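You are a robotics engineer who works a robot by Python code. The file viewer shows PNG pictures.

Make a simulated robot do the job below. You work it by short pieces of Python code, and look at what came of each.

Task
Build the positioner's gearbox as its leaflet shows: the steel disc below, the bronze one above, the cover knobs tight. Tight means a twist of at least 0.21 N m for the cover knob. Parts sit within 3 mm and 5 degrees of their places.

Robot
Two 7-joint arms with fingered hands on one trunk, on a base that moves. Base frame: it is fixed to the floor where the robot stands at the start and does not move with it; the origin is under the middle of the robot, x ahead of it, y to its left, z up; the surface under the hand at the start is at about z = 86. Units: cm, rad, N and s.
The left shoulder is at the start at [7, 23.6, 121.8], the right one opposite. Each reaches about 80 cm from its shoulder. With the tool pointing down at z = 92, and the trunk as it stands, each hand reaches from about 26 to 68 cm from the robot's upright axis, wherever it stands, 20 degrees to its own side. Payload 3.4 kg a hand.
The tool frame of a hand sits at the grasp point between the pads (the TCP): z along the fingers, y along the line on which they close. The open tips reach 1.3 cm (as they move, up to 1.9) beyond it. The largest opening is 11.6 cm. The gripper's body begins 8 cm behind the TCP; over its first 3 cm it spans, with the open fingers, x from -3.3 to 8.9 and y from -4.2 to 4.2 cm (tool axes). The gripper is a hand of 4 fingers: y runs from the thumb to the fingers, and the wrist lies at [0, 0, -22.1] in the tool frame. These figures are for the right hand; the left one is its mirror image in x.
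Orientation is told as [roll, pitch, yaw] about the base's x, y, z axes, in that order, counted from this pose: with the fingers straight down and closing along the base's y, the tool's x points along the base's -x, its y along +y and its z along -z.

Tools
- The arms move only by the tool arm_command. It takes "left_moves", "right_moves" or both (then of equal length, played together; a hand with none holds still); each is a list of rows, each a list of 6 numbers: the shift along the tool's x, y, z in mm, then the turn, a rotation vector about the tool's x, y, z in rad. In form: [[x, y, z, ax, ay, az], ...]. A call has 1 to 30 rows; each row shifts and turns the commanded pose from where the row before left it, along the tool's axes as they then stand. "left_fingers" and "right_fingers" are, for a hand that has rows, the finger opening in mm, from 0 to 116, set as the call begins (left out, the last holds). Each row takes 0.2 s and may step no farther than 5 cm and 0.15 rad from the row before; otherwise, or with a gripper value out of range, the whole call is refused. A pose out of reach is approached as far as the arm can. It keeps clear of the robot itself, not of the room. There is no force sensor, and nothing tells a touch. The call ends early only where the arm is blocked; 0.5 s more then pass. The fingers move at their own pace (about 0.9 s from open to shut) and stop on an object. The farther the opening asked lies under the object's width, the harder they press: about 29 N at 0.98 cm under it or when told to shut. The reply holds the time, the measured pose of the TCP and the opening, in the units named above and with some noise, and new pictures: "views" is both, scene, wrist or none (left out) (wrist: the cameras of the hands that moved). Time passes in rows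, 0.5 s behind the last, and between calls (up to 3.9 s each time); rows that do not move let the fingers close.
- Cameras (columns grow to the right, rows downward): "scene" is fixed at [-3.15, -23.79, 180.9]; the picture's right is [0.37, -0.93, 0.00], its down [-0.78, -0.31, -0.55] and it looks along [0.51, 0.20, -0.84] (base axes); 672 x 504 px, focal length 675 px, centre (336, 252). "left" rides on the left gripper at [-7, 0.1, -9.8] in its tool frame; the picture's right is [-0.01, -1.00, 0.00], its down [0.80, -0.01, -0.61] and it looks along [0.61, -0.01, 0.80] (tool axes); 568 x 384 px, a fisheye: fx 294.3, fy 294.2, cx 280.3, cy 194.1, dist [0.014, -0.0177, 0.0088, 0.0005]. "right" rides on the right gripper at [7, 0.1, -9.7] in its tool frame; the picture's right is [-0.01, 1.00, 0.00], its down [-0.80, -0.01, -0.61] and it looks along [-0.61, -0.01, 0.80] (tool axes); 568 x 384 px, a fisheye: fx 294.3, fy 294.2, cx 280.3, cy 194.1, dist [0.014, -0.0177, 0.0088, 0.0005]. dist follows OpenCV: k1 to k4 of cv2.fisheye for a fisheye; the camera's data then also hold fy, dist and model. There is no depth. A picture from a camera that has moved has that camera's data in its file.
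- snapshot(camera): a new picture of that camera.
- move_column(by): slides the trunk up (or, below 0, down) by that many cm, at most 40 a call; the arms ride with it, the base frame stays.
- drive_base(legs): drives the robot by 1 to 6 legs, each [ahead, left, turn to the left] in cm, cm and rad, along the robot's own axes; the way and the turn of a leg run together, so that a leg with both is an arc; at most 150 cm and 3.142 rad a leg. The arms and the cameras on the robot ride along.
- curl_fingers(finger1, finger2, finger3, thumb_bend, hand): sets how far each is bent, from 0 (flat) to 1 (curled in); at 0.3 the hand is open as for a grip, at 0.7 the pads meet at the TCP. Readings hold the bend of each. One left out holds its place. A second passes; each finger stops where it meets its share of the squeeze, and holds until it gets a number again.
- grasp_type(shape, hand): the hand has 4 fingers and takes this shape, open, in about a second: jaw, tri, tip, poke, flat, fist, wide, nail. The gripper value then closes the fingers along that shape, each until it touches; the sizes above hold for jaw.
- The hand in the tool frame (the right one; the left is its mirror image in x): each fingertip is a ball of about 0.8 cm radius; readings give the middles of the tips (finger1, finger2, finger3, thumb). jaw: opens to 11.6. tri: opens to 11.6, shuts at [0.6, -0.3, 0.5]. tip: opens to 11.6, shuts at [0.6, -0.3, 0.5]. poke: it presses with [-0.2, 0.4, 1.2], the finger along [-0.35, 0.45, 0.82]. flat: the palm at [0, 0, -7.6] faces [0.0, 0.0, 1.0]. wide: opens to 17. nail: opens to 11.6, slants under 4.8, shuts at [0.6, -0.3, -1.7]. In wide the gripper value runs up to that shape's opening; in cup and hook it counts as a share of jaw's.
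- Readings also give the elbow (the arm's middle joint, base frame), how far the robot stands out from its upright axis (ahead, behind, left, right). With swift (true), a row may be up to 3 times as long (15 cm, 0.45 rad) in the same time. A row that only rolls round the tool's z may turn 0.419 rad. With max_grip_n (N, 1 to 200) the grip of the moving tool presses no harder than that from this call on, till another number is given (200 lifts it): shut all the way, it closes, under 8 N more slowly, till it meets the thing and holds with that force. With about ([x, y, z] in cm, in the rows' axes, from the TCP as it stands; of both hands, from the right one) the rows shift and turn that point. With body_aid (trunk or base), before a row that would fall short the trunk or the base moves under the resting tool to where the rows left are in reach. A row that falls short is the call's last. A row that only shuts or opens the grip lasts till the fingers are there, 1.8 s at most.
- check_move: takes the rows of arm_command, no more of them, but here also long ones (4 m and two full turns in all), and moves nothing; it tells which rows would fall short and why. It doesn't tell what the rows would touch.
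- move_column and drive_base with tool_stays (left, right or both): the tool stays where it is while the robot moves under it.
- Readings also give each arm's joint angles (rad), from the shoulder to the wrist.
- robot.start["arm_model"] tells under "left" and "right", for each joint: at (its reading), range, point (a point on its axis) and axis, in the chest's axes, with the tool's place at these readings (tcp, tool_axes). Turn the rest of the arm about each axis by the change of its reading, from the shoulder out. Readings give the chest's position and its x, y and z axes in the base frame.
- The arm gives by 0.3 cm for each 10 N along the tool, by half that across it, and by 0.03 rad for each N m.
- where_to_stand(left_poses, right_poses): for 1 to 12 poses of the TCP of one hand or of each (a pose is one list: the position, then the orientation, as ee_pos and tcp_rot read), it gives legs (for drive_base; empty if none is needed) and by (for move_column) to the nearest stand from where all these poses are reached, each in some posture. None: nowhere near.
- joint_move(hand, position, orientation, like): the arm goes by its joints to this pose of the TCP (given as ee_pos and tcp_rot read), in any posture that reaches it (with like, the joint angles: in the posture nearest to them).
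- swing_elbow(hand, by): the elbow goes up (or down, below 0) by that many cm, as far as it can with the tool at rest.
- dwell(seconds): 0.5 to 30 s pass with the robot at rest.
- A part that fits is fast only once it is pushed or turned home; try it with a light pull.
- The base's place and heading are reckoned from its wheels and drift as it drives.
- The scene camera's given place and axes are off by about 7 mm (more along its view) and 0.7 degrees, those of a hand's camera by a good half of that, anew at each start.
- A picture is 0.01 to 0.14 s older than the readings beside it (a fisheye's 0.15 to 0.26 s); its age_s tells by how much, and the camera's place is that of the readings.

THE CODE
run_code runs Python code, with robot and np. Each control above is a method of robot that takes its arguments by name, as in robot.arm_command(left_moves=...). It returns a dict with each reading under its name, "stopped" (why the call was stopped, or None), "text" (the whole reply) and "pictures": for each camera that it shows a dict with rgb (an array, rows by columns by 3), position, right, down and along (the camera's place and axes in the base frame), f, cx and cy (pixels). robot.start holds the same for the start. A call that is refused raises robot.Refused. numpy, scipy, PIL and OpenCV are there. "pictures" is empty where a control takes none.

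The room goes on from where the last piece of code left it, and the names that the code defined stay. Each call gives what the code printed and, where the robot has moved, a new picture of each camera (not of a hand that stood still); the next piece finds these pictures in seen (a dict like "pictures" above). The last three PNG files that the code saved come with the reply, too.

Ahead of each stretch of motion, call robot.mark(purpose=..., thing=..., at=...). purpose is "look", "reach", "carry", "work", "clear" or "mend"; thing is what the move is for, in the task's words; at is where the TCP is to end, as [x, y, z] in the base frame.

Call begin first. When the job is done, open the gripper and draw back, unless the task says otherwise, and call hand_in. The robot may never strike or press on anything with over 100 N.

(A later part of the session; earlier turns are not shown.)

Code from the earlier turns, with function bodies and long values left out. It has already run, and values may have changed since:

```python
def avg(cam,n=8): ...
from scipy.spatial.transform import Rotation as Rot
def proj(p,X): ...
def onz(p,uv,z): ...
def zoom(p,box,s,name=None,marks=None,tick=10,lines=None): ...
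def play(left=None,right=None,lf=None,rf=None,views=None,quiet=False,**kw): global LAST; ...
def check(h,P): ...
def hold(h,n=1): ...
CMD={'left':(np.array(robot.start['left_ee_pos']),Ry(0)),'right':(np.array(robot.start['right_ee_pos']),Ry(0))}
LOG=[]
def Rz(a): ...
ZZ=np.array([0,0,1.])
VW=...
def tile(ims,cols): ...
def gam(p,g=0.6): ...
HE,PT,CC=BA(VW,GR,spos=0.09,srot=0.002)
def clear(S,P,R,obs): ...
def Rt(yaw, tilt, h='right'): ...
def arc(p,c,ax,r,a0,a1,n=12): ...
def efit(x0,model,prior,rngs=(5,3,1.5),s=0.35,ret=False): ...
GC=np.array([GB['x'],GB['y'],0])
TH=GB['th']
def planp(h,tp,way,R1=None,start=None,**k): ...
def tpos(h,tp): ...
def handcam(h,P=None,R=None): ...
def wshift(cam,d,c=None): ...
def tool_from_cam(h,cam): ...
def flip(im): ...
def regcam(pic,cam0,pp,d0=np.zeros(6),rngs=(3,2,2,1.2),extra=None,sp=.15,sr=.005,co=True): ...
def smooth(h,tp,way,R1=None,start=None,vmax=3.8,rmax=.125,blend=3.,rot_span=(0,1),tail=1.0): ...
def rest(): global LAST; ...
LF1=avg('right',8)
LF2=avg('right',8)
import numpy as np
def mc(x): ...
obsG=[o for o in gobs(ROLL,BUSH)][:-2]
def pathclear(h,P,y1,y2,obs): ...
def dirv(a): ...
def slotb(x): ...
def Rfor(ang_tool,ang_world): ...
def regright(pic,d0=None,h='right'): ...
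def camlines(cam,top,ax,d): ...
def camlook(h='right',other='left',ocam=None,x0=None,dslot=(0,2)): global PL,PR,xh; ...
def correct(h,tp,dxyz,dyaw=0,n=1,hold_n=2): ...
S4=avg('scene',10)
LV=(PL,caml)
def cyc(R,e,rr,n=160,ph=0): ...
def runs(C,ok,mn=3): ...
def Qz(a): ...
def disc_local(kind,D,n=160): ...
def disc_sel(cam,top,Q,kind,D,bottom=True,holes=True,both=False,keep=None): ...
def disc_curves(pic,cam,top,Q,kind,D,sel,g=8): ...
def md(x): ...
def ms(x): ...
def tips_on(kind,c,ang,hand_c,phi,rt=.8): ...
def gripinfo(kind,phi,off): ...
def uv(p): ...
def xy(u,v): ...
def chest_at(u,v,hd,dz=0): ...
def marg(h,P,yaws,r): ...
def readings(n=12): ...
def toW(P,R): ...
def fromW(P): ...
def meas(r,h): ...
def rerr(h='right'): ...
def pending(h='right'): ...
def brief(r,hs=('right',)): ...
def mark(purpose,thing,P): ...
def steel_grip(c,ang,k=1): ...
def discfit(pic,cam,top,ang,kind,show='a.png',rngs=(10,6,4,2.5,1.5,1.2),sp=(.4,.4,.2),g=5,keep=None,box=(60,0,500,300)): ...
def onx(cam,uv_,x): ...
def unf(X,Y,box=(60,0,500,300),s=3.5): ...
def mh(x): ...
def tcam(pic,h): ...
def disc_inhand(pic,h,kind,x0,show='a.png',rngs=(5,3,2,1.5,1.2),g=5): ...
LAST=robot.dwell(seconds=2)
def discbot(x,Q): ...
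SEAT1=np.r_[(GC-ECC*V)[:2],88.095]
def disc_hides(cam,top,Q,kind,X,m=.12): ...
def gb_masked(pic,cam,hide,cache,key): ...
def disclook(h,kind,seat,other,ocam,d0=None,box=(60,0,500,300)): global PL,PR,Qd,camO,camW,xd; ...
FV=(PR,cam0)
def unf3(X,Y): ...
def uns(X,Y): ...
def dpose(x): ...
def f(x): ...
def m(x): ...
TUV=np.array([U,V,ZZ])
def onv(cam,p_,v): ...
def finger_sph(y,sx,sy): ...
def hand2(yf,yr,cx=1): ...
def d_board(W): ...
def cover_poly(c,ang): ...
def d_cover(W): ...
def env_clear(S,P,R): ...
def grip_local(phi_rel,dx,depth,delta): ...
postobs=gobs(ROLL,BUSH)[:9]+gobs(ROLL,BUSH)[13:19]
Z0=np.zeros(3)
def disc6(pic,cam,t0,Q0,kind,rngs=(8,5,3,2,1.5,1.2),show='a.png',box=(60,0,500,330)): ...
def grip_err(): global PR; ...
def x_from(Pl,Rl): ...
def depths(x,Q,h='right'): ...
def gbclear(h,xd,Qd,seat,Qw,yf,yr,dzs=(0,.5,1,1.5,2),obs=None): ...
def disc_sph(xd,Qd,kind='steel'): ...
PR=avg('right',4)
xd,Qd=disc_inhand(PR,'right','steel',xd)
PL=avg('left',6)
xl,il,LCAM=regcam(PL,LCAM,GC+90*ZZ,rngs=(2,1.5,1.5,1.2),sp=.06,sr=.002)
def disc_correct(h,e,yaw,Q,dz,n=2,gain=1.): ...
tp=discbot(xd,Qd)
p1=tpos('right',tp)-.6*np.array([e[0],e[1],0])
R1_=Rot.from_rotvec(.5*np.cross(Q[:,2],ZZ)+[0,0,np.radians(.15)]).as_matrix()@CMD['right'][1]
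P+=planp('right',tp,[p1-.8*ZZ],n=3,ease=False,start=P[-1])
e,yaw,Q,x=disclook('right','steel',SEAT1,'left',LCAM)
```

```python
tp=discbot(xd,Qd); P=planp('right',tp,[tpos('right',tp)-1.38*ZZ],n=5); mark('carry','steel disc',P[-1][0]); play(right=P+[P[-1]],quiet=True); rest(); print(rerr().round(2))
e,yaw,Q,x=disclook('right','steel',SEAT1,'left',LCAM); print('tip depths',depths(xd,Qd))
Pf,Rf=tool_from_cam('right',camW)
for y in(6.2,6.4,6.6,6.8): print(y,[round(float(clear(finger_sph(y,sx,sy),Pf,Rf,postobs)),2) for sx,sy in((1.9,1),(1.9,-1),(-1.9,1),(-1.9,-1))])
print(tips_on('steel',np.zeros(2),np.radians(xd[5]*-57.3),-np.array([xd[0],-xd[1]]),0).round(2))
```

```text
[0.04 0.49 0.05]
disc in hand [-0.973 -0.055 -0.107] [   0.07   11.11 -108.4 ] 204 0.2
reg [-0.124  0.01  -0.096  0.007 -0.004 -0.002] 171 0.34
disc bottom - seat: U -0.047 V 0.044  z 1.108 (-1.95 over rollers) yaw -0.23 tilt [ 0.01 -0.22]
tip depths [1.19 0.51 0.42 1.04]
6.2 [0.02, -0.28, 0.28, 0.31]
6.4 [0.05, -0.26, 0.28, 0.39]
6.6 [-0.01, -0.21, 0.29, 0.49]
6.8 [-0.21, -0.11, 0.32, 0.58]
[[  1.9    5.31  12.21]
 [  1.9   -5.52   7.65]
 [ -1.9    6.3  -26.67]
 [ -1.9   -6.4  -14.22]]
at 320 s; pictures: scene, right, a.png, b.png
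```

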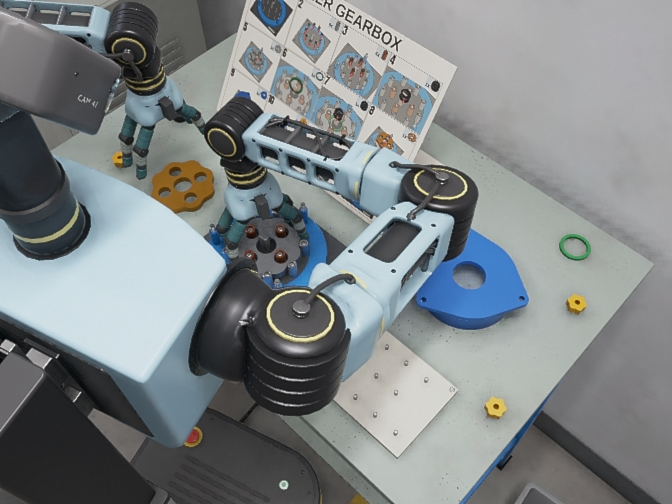

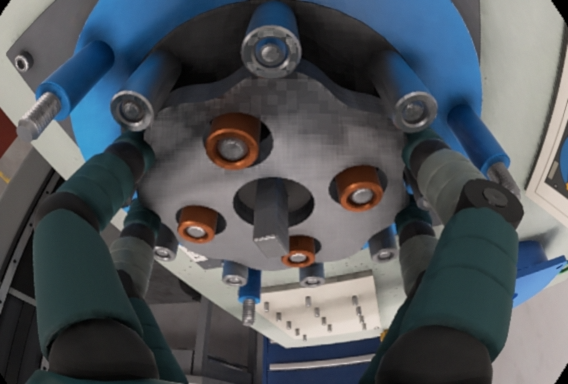

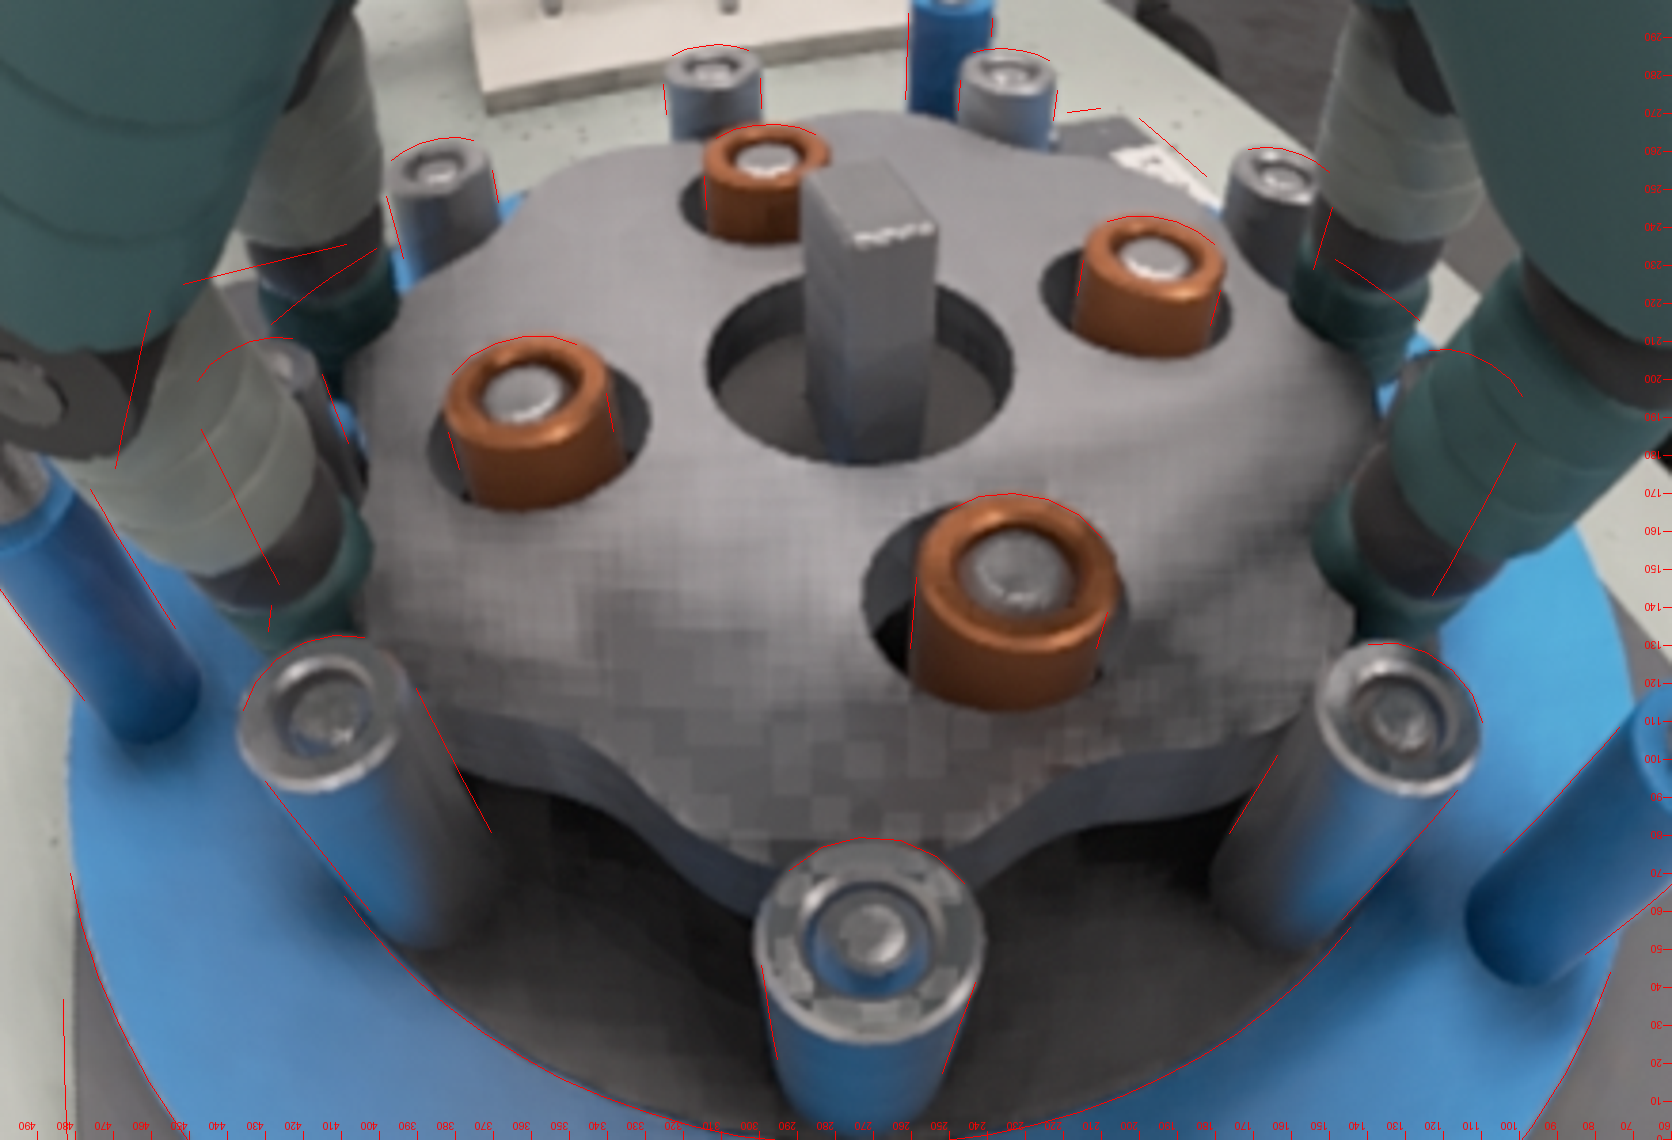

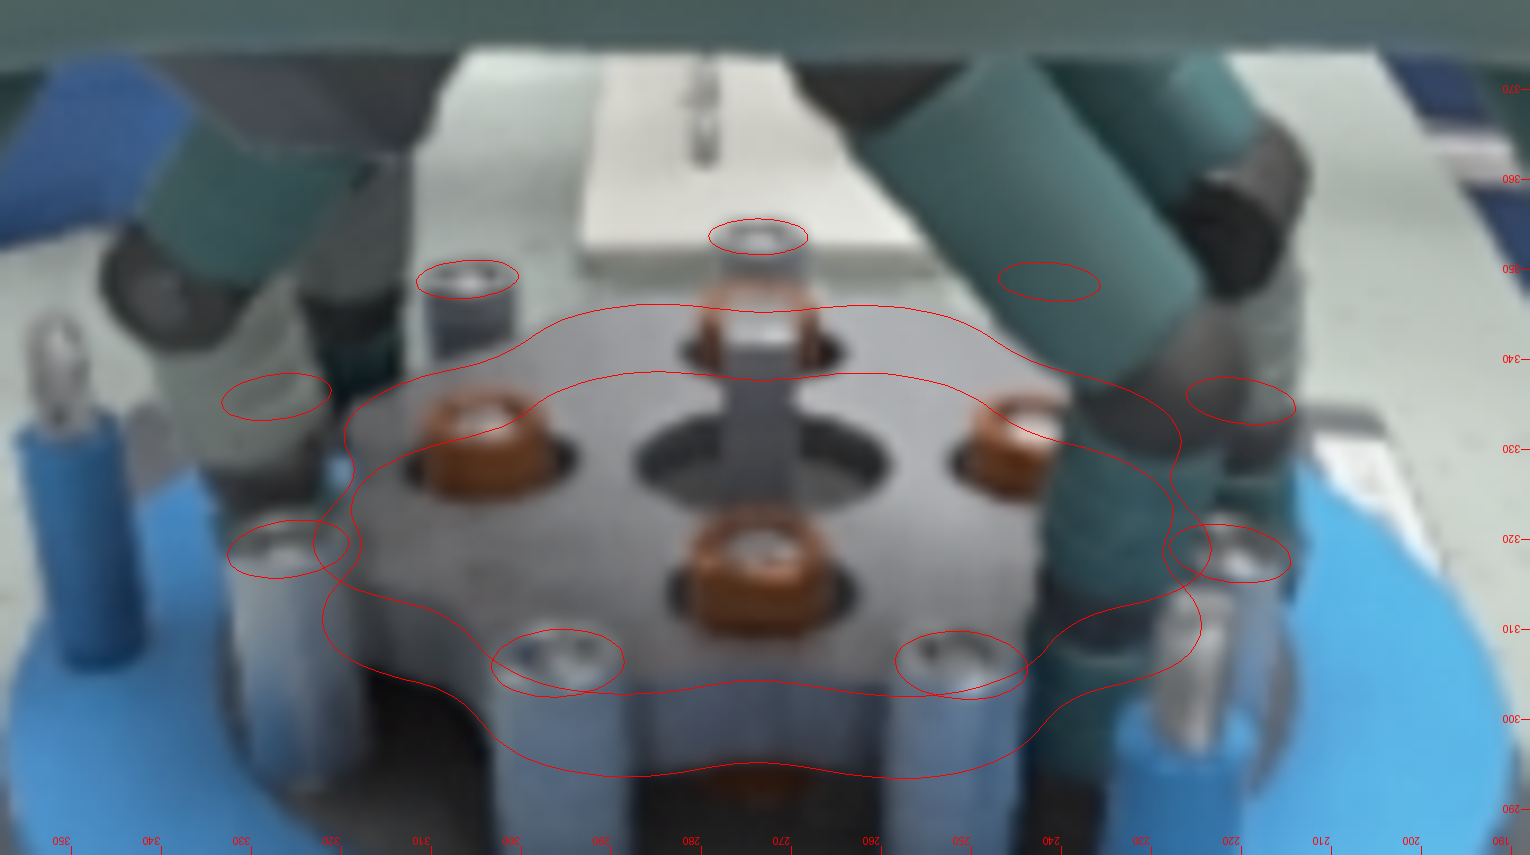

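```python
print(LAST['right_bend'],LAST['right_fingertips'])
for y in(4.8,5.2,5.4,5.6,5.8,6.0,6.6,6.9,7.2): print(y,[round(float(min(clear(finger_sph(y,sx,sy),Pf+dz*ZZ,Rf,postobs) for dz in (0,.5,1,1.5,2,2.5,3))),2) for sx,sy in((1.9,1),(1.9,-1),(-1.9,1),(-1.9,-1))])
print([(l['right_bend'],[t_[1] for t_ in l['right_fingertips']]) for l in LOG[-16:-8]])
print([(TUV@(Pf+Rf@np.array(t_)-GC)).round(2) for t_ in LAST['right_fingertips']])
```

```text
[0.4, 0.33, 0.34, 0.43] [[1.92, 5.11, 0.54], [-1.82, 6.09, 0.59], [-1.92, -6.02, 0.5], [1.95, -4.82, 0.37]]
4.8 [0.38, 0.24, 0.48, 0.34]
5.2 [0.23, 0.07, 0.39, 0.22]
5.4 [0.15, -0.05, 0.35, 0.19]
5.6 [0.08, -0.15, 0.32, 0.19]
5.8 [0.03, -0.22, 0.29, 0.21]
6.0 [0.01, -0.27, 0.28, 0.25]
6.6 [-0.01, -0.21, 0.29, 0.49]
6.9 [-0.31, -0.07, 0.34, 0.6]
7.2 [-0.61, 0.05, 0.43, 0.65]
[([0.63, 0.63, 0.63, 0.63], [1.86, 1.91, -1.91, -1.9]), ([0.2, 0.21, 0.2, 0.31], [7.5, 7.48, -7.57, -7.49]), ([0.2, 0.21, 0.2, 0.31], [7.5, 7.48, -7.57, -7.49]), ([0.42, 0.33, 0.33, 0.41], [4.85, 6.26, -6.11, -4.86]), ([0.41, 0.33, 0.33, 0.41], [4.85, 6.11, -6.11, -4.86]), ([0.72, 0.71, 0.71, 0.71], [0.36, 0.59, -0.51, -0.52]), ([0.21, 0.21, 0.21, 0.3], [7.48, 7.58, -7.46, -7.48]), ([0.21, 0.21, 0.21, 0.3], [7.48, 7.58, -7.46, -7.48])]
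[array([ 5.72,  0.67, 89.12]), array([ 5.47, -3.13, 89.78]), array([-6.03,  0.66, 89.89]), array([-3.67,  3.9 , 89.28])]
at 320 s; pictures: none, as the robot has not moved
```

```python
mark('clear','steel disc',CMD['right'][0])
play(right=hold('right',2),rf=115); rest()
xs0=xd.copy(); xd=xd.copy(); xd[:3]-=1.1*Qd[:,2]
e,yaw,Q,x=disclook('right','steel',SEAT1,'left',LCAM,d0=x)
```

```text
right t=322.2 pos [50.09 10.07 90.06] err [0.05 0.51 0.  ] [ 0.02 -0.17 -0.24] w 11.48 stopped None
   tips [[1.89, 6.48, 0.44], [-1.89, 6.59, 0.4], [-1.93, -6.62, 0.54], [1.91, -6.6, 0.45]] q [1.286, 0.269, -1.642, 1.789, 1.395, -1.676, 2.173]
disc in hand [-0.799 -0.022  0.916] [   0.14   11.25 -108.66] 186 0.18
reg [-0.112  0.044 -0.001 -0.002  0.006 -0.002] 210 0.34
disc bottom - seat: U -0.019 V 0.035  z 0.129 (-2.93 over rollers) yaw -0.08 tilt [0.38 0.37]
at 323 s; pictures: scene, right, a.png, b.png
```

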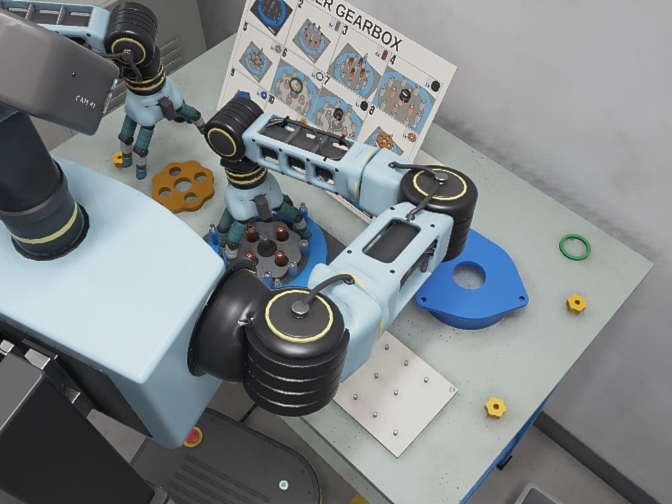

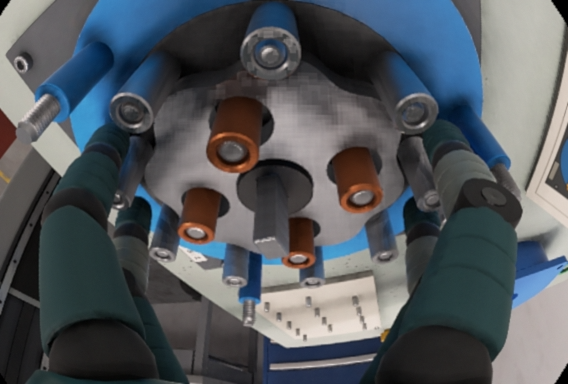

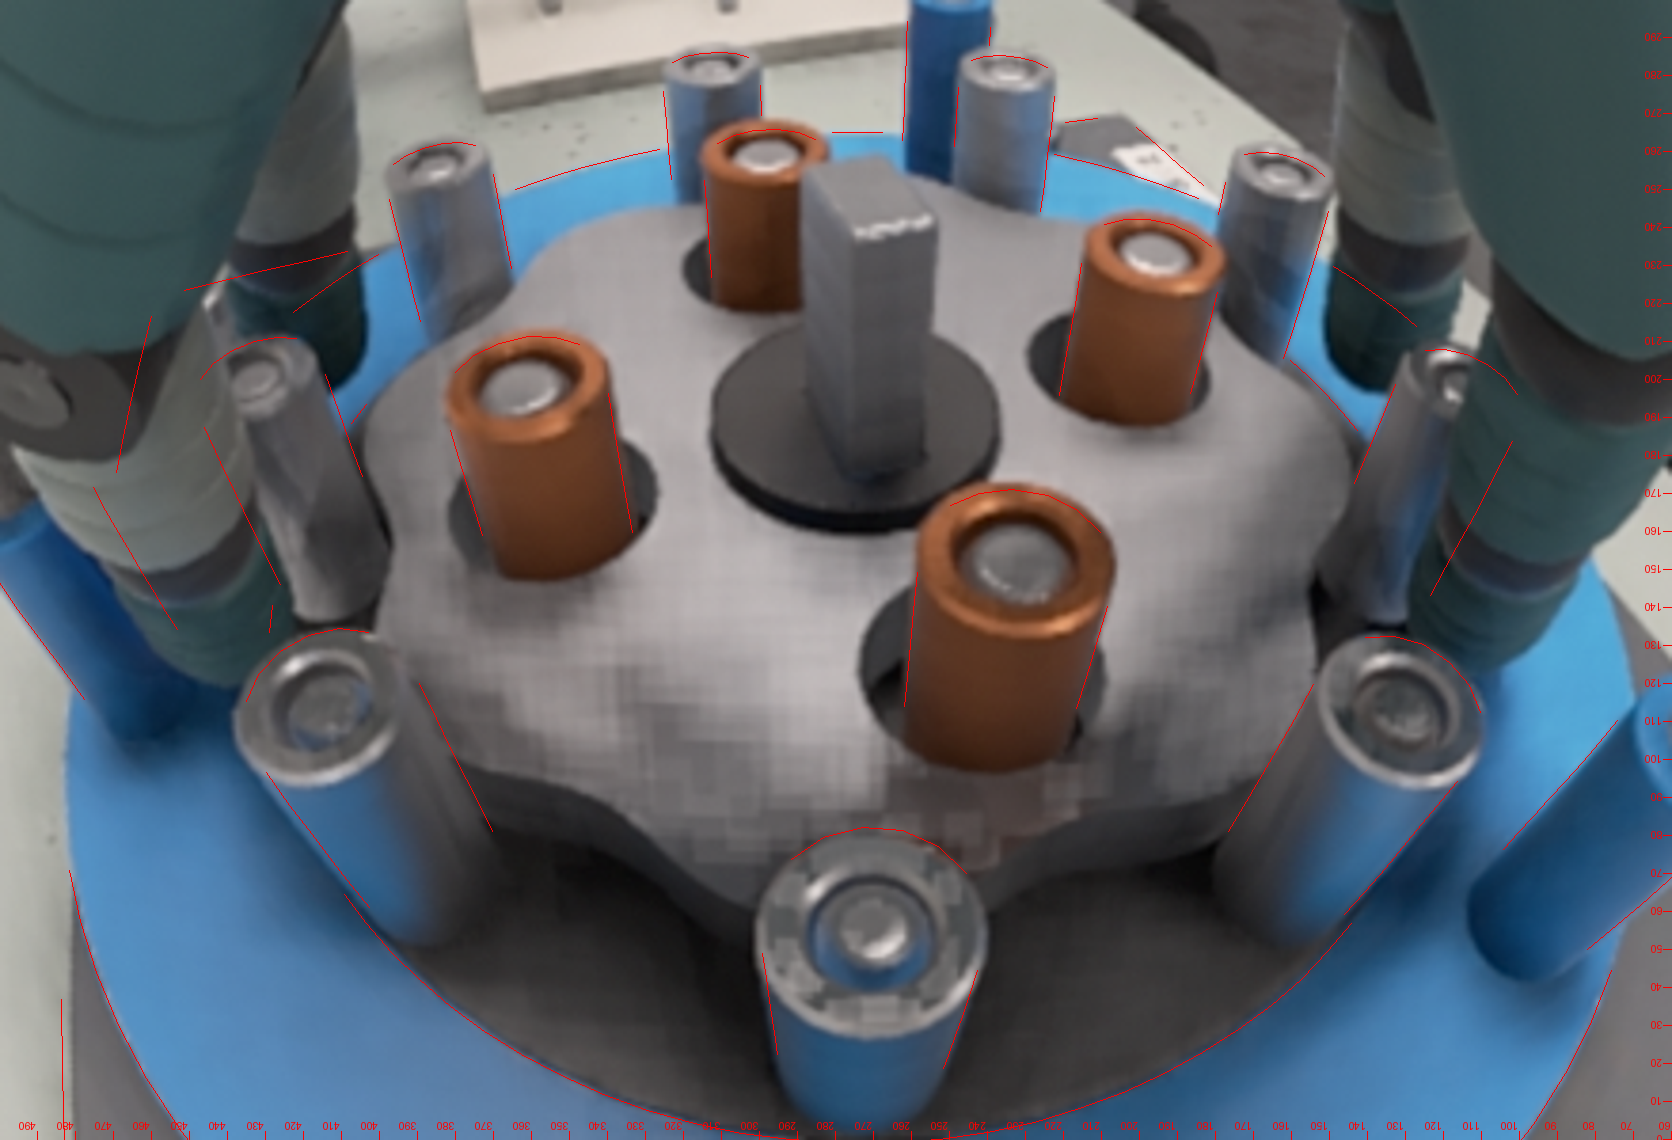

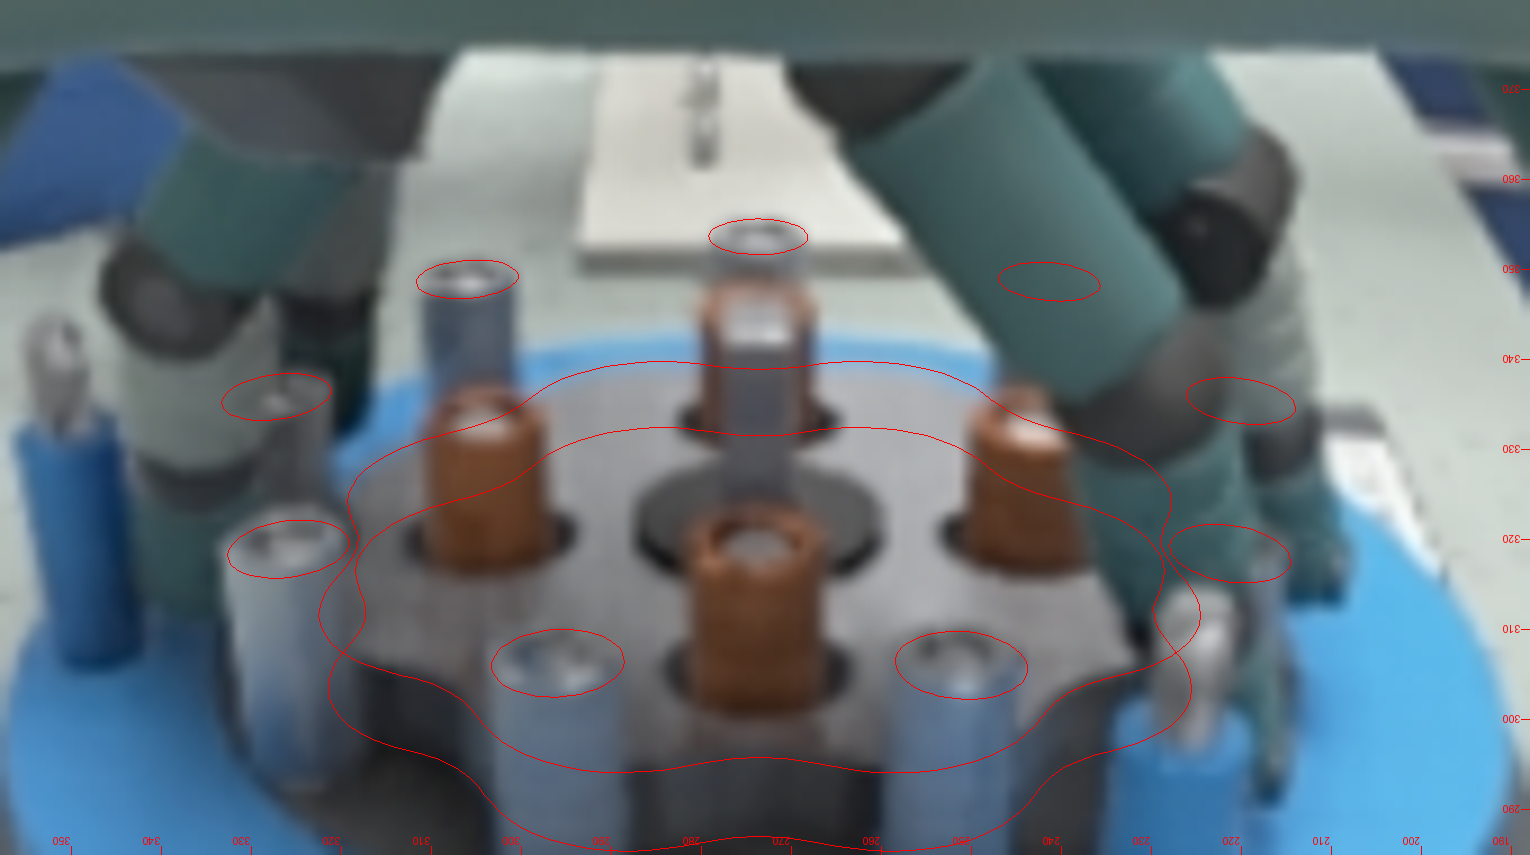

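```python
STEELV=(PR,camW)
PRf,camf=FV
def ring_curves(pic,cam,c,ro,ri,H,ax=ZZ,g=8):
    "c: centre of the bottom face"
    t_=c+H*ax
    return [(pic,cam,arc(cam,t_,ax,ro,100,260,14),'rgb',0,g),(pic,cam,arc(cam,c,ax,ro,-70,70,14),'rgb',0,g),(pic,cam,arc(cam,t_,ax,ri,-70,70,12),'rgb',0,g),(pic,cam,arc(cam,c,ax,ri,125,235,12),'rgb',0,g)]
vs=[(PRf,camf),(S4,CC[0]),(VW[4]['p'],CC[4])]
def m(x):
    M=[]
    for k,(p,cm) in enumerate(vs): M+=ring_curves(p,wshift(cm,np.r_[x[5+2*k:7+2*k],0,0,0,0]),np.r_[x[:2],86.18],*x[2:5])
    return M
c0=onz(CC[0],np.array([574.5,247.5]),86.4); c1_=onz(camf,unf3(1272,512),86.4); print(c0,c1_)
xr_,info=efit(np.r_[c0[:2],2.3,1.85,.4,(c0-c1_)[:2],0,0,0,0],m,lambda x:x[5:]/.3,rngs=(3,2,1.5,1.2)); print(xr_.round(2),info['n'],info['med'])
ims=[]
for k,(p,cm) in enumerate(vs):
    ls=[proj(m_[1],m_[2]) for m_ in m(xr_) if m_[0] is p]; c=np.vstack(ls).mean(0).astype(int); ims.append(zoom(p,(c[0]-25,c[1]-25,c[0]+25,c[1]+25),12,lines=ls))
tile(ims,3).save('a.png')
tile([flip(zoom(LF1,(0,100,568,384),2)),flip(zoom(LF2,(0,100,568,384),2))],1).save('b.png')
flip(zoom(LV[0],(450,200,568,384),7)).save('c.png')
```

```text
[ 69.19866378 -37.32378281  86.4       ] [ 69.34877547 -36.93779379  86.4       ]
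[ 69.39 -37.28   2.54   1.91   0.45  -0.1   -0.37   0.12   0.11  -0.02   0.09] 146 0.09987232069111371
at 323 s; pictures: a.png, b.png, c.png
```

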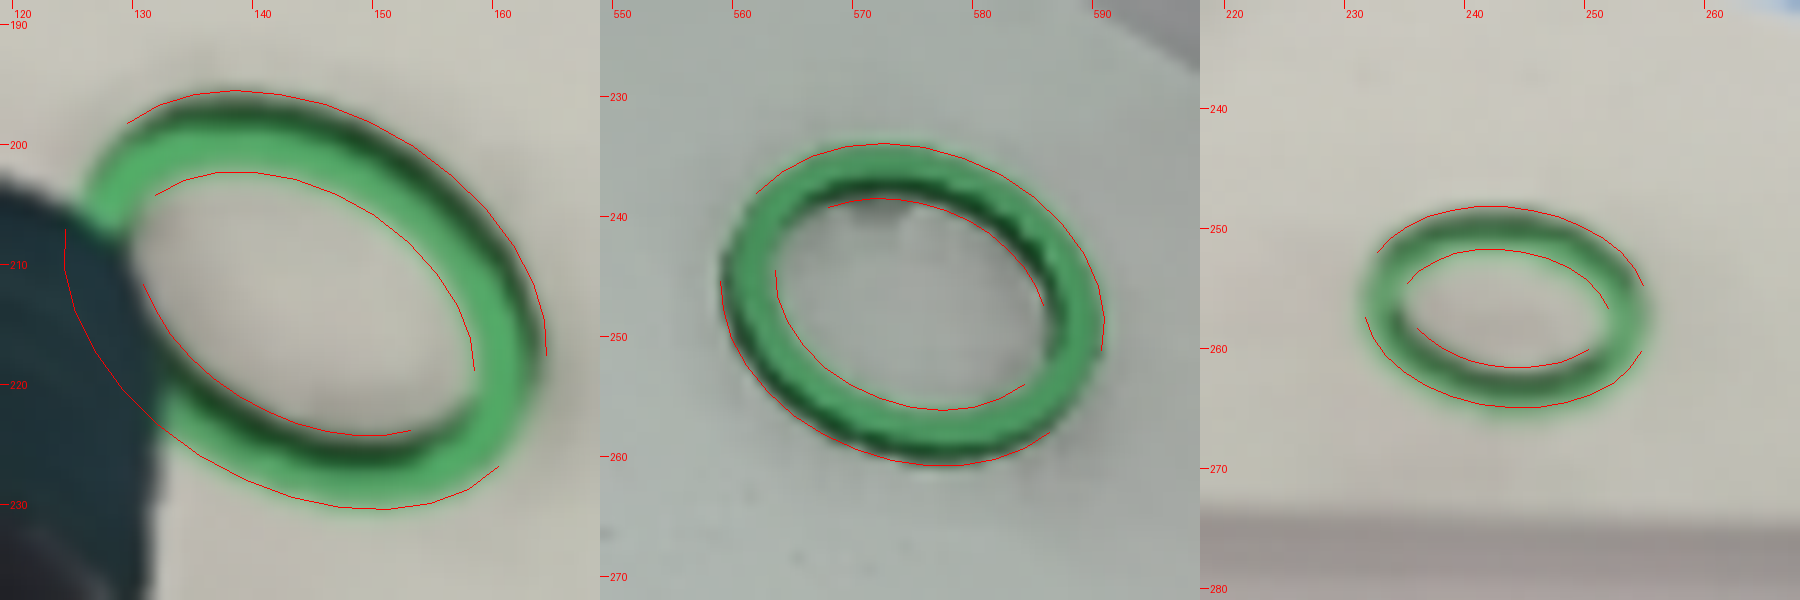

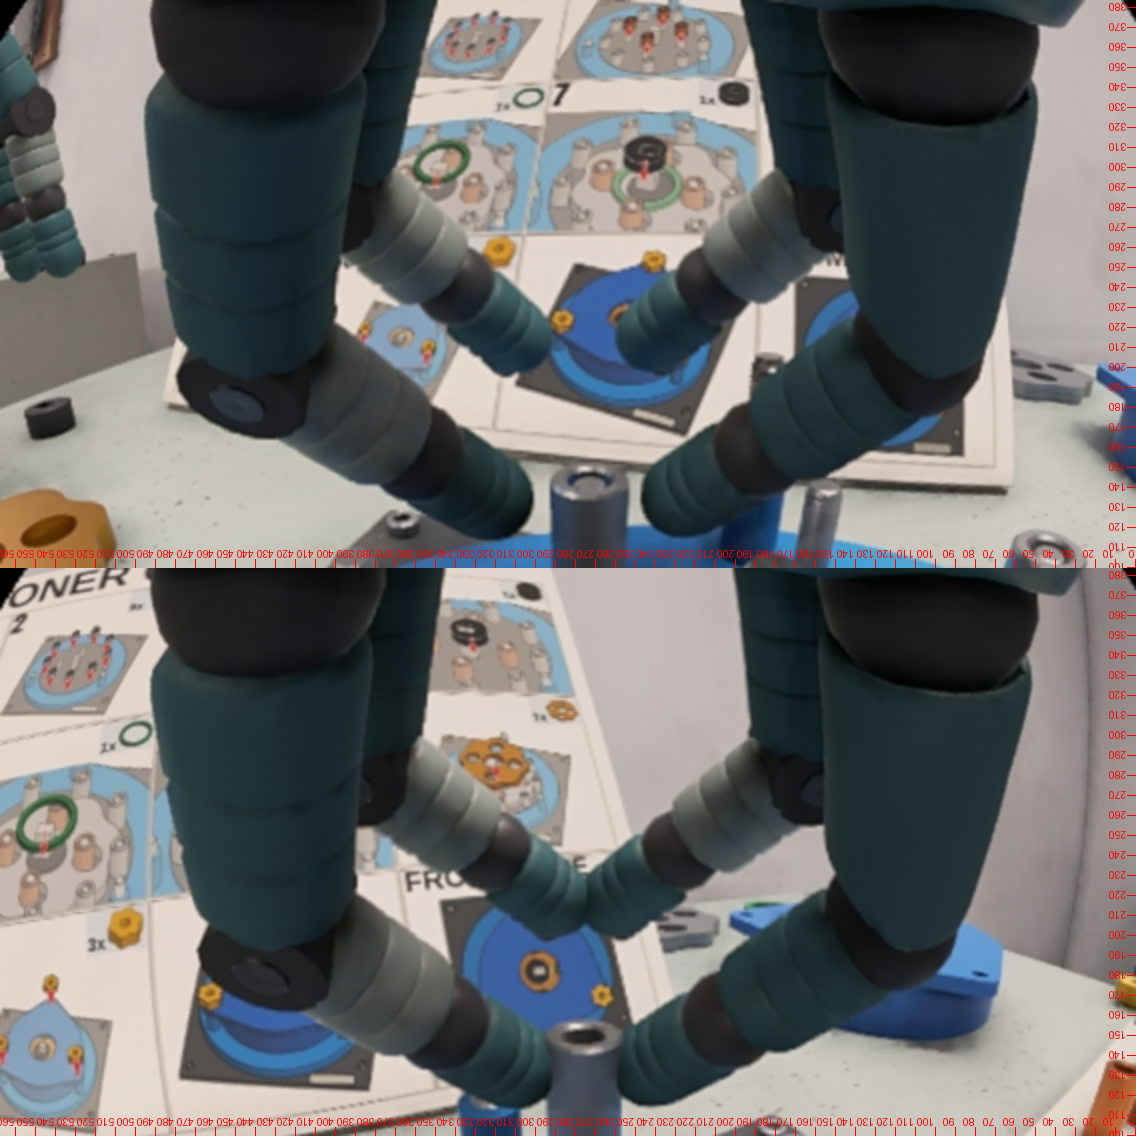

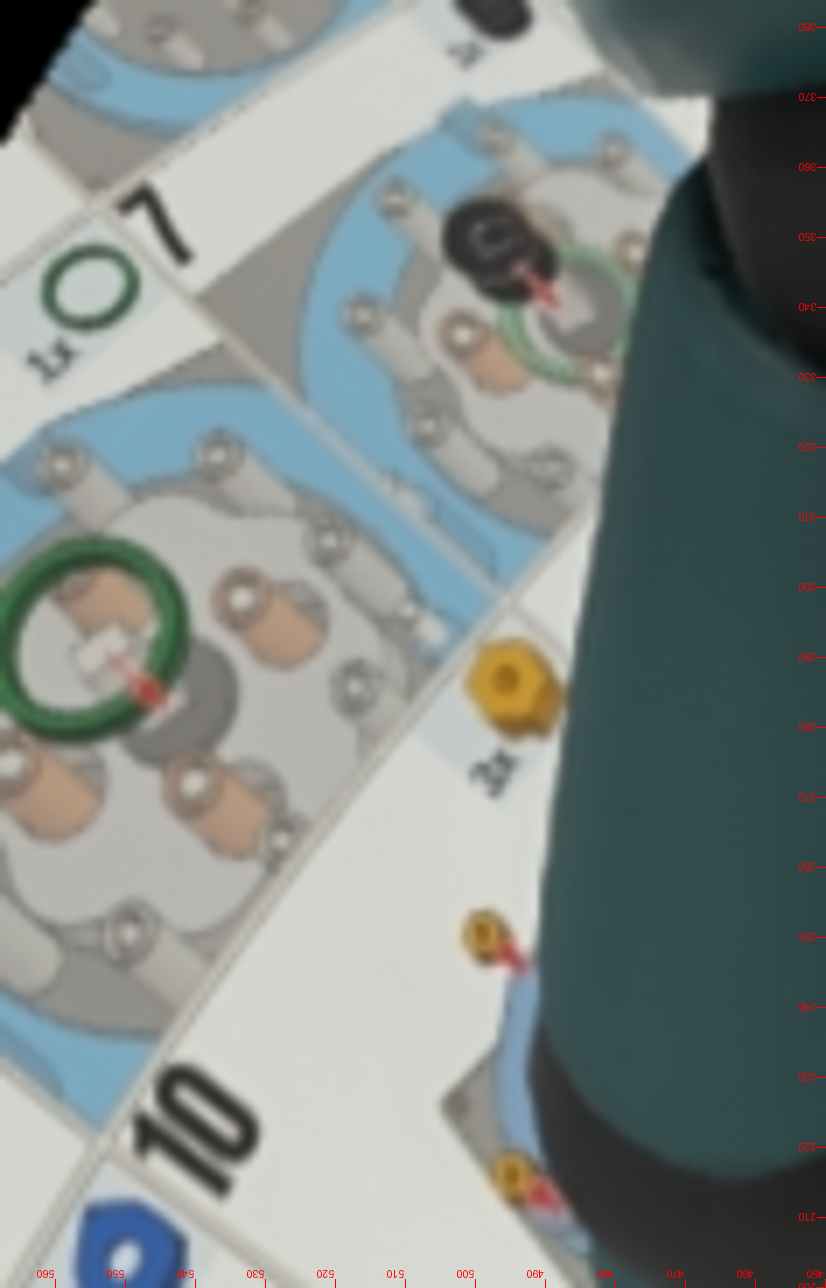

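```python
RING=np.r_[xr_[:2],86.18]; RO,RI,RH=2.5,1.95,.42
ex=dirv(TH+np.radians(70)); p0=CMD['right'][0]
P=planp('right',Z0,[p0+.15*ex+.3*ZZ],n=1); P+=planp('right',Z0,[p0+.15*ex+6.5*ZZ],n=4,start=P[-1])
mark('clear','steel disc',P[-1][0]); play(right=P)
mark('reach','green spacer ring',RING+1.3*ZZ)
LAST=robot.grasp_type(shape='nail',hand='right'); brief(LAST); print(LAST['right_bend'])
tgt=np.r_[RING[:2],91.0]-np.array([.05,.45,0])
P=smooth('right',Z0,[np.r_[xy(54,7),97.],np.r_[xy(74,-5.5),94.5],tgt],Rt(0,0),blend=4,rot_span=(0,.85),rmax=.14)
S=hand2((6.6,6.6),(6.6,6.6)); print(len(P),check('right',P)); print(np.array([np.r_[env_clear(S,*p_),clear(S,*p_,obsG)] for p_ in P]).round(1).T)
```

```text
right t=324.3 pos [50.15 10.07 96.63] err [0.01 0.4  0.07] [ 0.05 -0.13  0.26] w 11.51 stopped None
   tips [[1.87, 6.51, 0.51], [-1.89, 6.59, 0.4], [-1.93, -6.62, 0.54], [1.77, -6.61, 0.49]] q [1.377, 0.271, -1.532, 1.836, 1.515, -1.791, 2.194]
right t=325.2 pos [50.15 10.08 96.62] err [0.01 0.41 0.06] [ 0.05 -0.13  0.15] w 11.53 stopped None
   tips [[1.9, 6.58, 0.46], [-1.86, 6.67, 0.42], [-1.93, -6.62, 0.54], [1.77, -6.61, 0.49]] q [1.377, 0.271, -1.532, 1.836, 1.515, -1.791, 2.194]
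[0.3, 0.29, 0.3, 0.3]
19 every row is in reach
right fingertips at the last pose, as now bent (base frame): [[70.7, -29.7, 90.6], [74.3, -31.1, 90.7], [69.2, -43.4, 90.6], [65.8, -42.0, 90.6]]
[[11.4 10.4  9.2  8.1  6.9  6.3  6.1  6.3  6.7  7.3  8.5 10.  11.7 13.8 16.  18.3 20.1 20.9 21.2]
 [17.9 15.9 13.5 11.4  9.4  7.8  6.6  5.8  5.3  5.   4.5  4.2  3.9  4.   4.6  6.1  7.5  8.5  8.9]
 [ 8.7  8.7  8.7  8.7  8.8  8.8  8.9  8.9  8.7  8.5  8.2  7.9  7.7  7.4  7.   5.9  4.6  3.8  3.5]
 [ 2.1  2.8  3.3  3.5  6.   9.2 12.8 14.9 17.  19.2 21.5 23.9 26.2 28.7 31.3 34.2 36.3 37.4 37.8]]
at 325 s; pictures: scene, right
```

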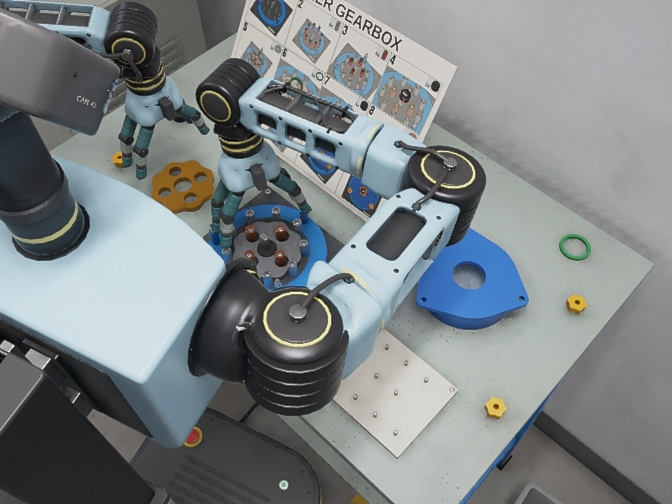

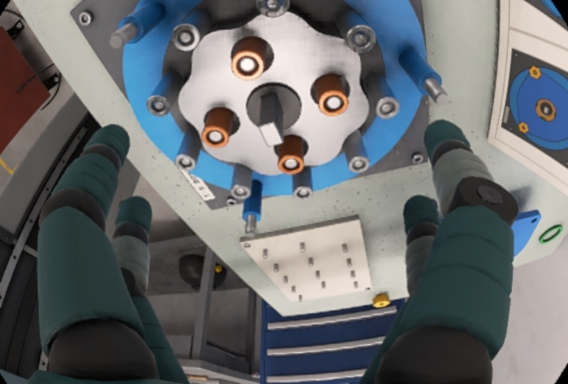

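```python
tgt[2]=88.3
P=smooth('right',Z0,[np.r_[xy(54,7),97.],np.r_[xy(75,-6),93.5],tgt],Rt(0,0),blend=4,rot_span=(0,.85),rmax=.14); print(check('right',P))
play(right=P+[P[-1]],rf=46); rest(); print(LAST['right_bend'])
PR=avg('right',6); Pm,Rm=meas(LAST,'right'); cam=handcam('right',Pm,Rm)
def m(x): return ring_curves(PR,cam,np.r_[x[:2],86.18],*x[2:5])
xr2,info=efit(np.r_[RING[:2],RO,RI,RH],m,lambda x:(x-np.r_[RING[:2],RO,RI,RH])/np.array([1,1,.1,.1,.1]),rngs=(10,6,3,2,1.5,1.2)); print(xr2.round(3),info['n'],info['med'],'in tool',(Rm.T@(np.r_[xr2[:2],86.18]-Pm)).round(2))
flip(zoom(dict(PR,rgb=gam(PR,.75)),(100,40,460,300),4.5,lines=[proj(cam,m_[2]) for m_ in m(xr2)])).save('a.png')
```

```text
every row is in reach
right fingertips at the last pose, as now bent (base frame): [[70.7, -29.7, 87.9], [74.2, -31.1, 88.0], [69.2, -43.4, 87.9], [65.8, -42.0, 87.9]]
right t=330.1 pos [ 69.42 -37.17  88.15] err [ 0.08  0.55 -0.15] [-0.02 -0.05 -0.05] w 4.55 stopped None
   tips [[1.9, 2.88, -1.46], [-1.89, 2.83, -1.39], [-1.93, -2.85, -1.39], [1.9, -2.82, -1.43]] q [1.321, 0.75, -1.503, 0.635, 1.52, -1.368, -1.382]
[0.59, 0.59, 0.59, 0.48]
[ 69.74  -37.153   2.626   2.039  -0.115] 48 0.37147242269020114 in tool [-0.29  0.09  1.97]
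at 331 s; pictures: scene, right, a.png
```

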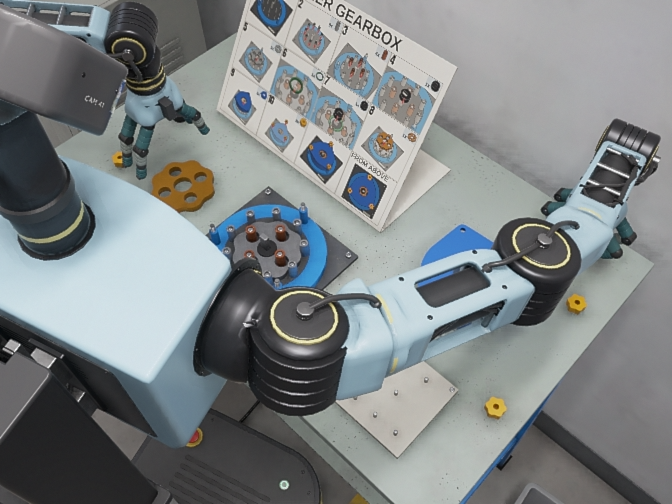

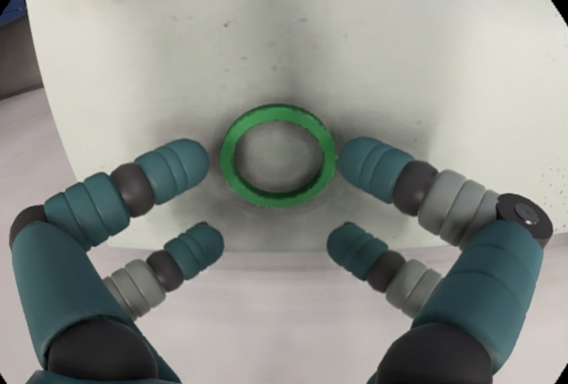

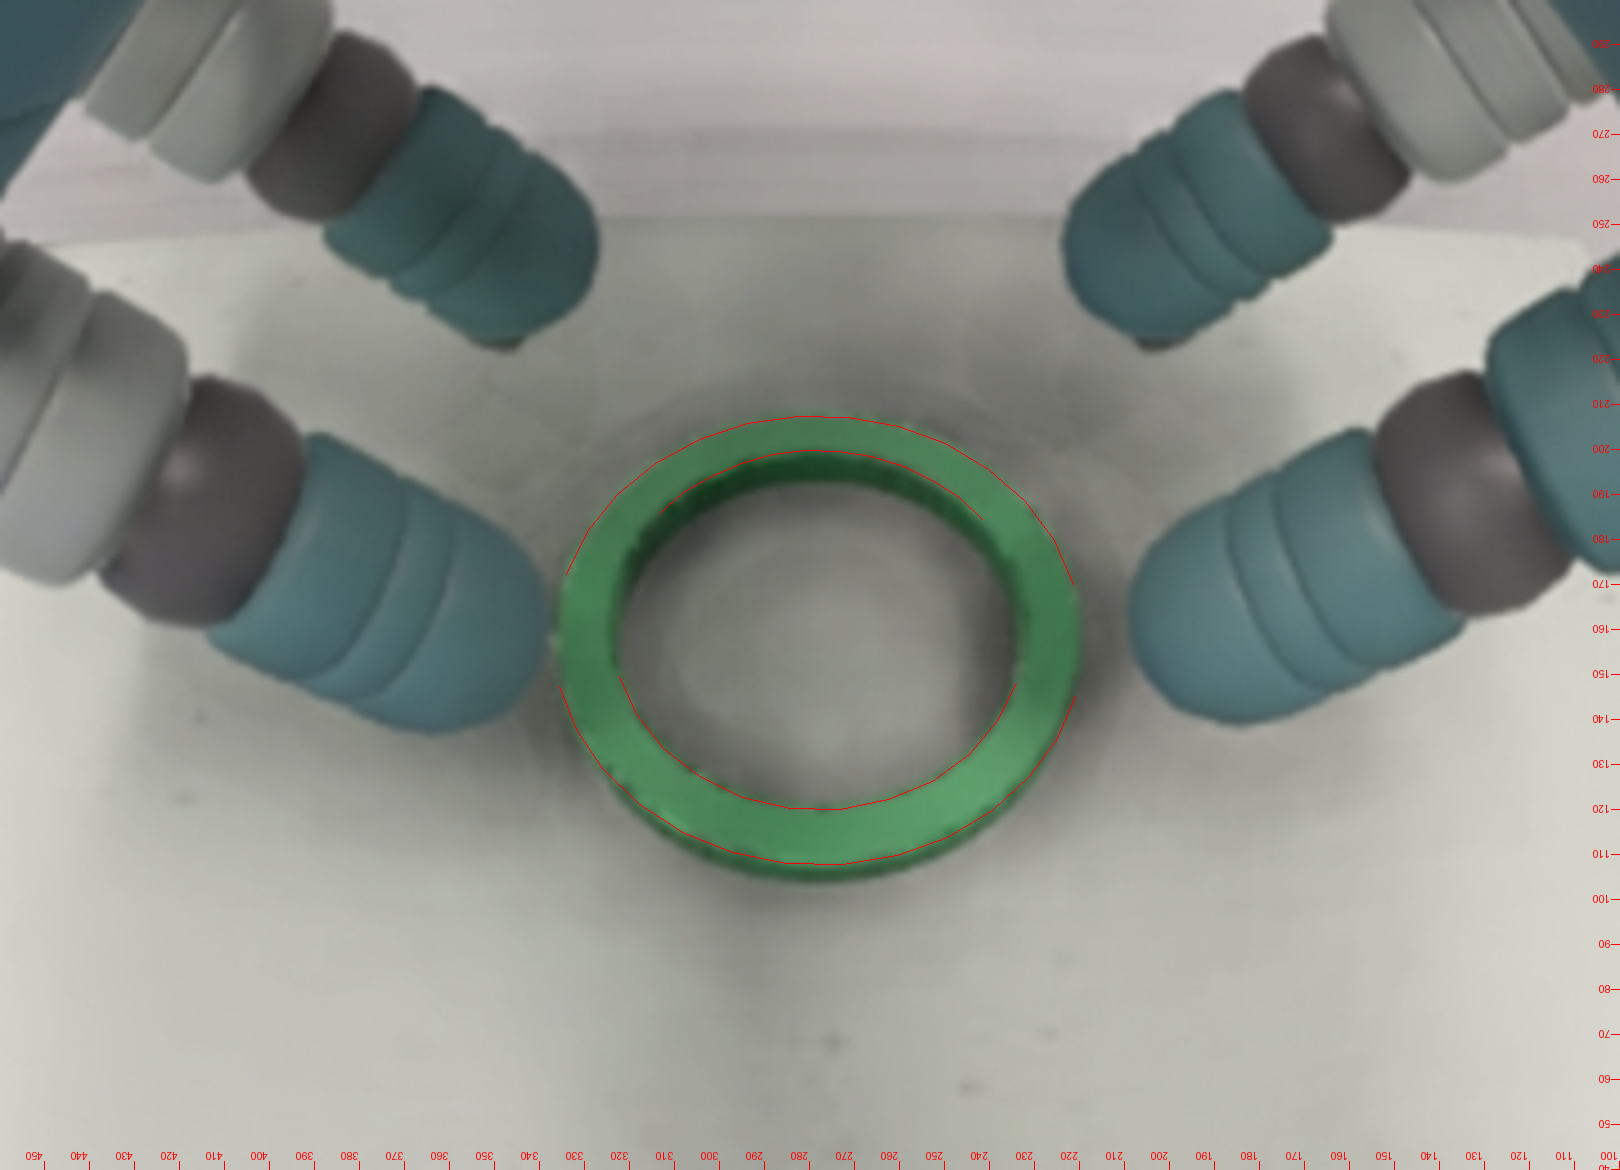

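```python
def ring_curves(pic,cam,c,ro,ri,H,ax=ZZ,g=8):
    t_=c+H*ax
    return [(pic,cam,arc(cam,t_,ax,ro,95,265,16),'rgb',0,g),(pic,cam,arc(cam,c,ax,ro,-45,45,12),'rgb',0,g),(pic,cam,arc(cam,t_,ax,ri,-70,70,12),'rgb',0,g),(pic,cam,arc(cam,t_,ax,ri,125,235,10),'rgb',0,g),(pic,cam,arc(cam,c,ax,ri,135,225,10),'rgb',0,g)]
ct=np.r_[xr2[:2],86.12]; o=cam['position']; k=(o[2]-86.6)/(o[2]-86.12); c0=o+(ct-o)*k
x0=np.r_[c0[:2],2.626*k,2.039*k,.42]; print(x0)
xr2,info=efit(x0,m,lambda x:(x-x0)/np.array([1,1,.1,.1,.1]),rngs=(2,1.5,1.2)); print(xr2.round(3),info['n'],info['med'],'in tool',(Rm.T@(np.r_[xr2[:2],86.18]-Pm)).round(2))
tc=tcam(PR,'right'); bx=(100,40,460,300)
for nm,X,Y,x_ in(('nail2',503,350,-1.9),('nail2 inner',523,340,-1.9),('nail3',1157,350,-1.9),('tip2',517,255,-1.9),('joint2',332,125,-1.9),('tip1',437,625,1.9),('joint1',203,500,1.9)): print(nm,onx(tc,unf(X,Y,bx,4.5),x_).round(2))
tile([flip(zoom(dict(PR,rgb=gam(PR,.75)),(205,90,350,220),6,lines=[proj(cam,m_[2]) for m_ in m(xr2)])),flip(zoom(dict(PR,rgb=gam(PR,.6)),(320,205,390,275),11))],2).save('a.png')
print(onx(tc,np.array([30,225.]),1.9).round(2))
```

```text
[ 69.47458568 -37.03202623   2.51317525   1.95139541   0.42      ]
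[ 69.419 -37.002   2.461   1.947   0.524] 58 0.18567108299402396 in tool [0.07 0.11 1.97]
nail2 [-1.9   3.05 -0.1 ]
nail2 inner [-1.9   2.84 -0.23]
nail3 [-1.9  -3.16 -0.06]
tip2 [-1.9   2.72 -1.32]
joint2 [-1.9   4.05 -2.85]
tip1 [ 1.9   2.79 -1.43]
joint1 [ 1.9   4.01 -2.9 ]
[ 1.9  -7.14 -4.56]
at 331 s; pictures: a.png
```

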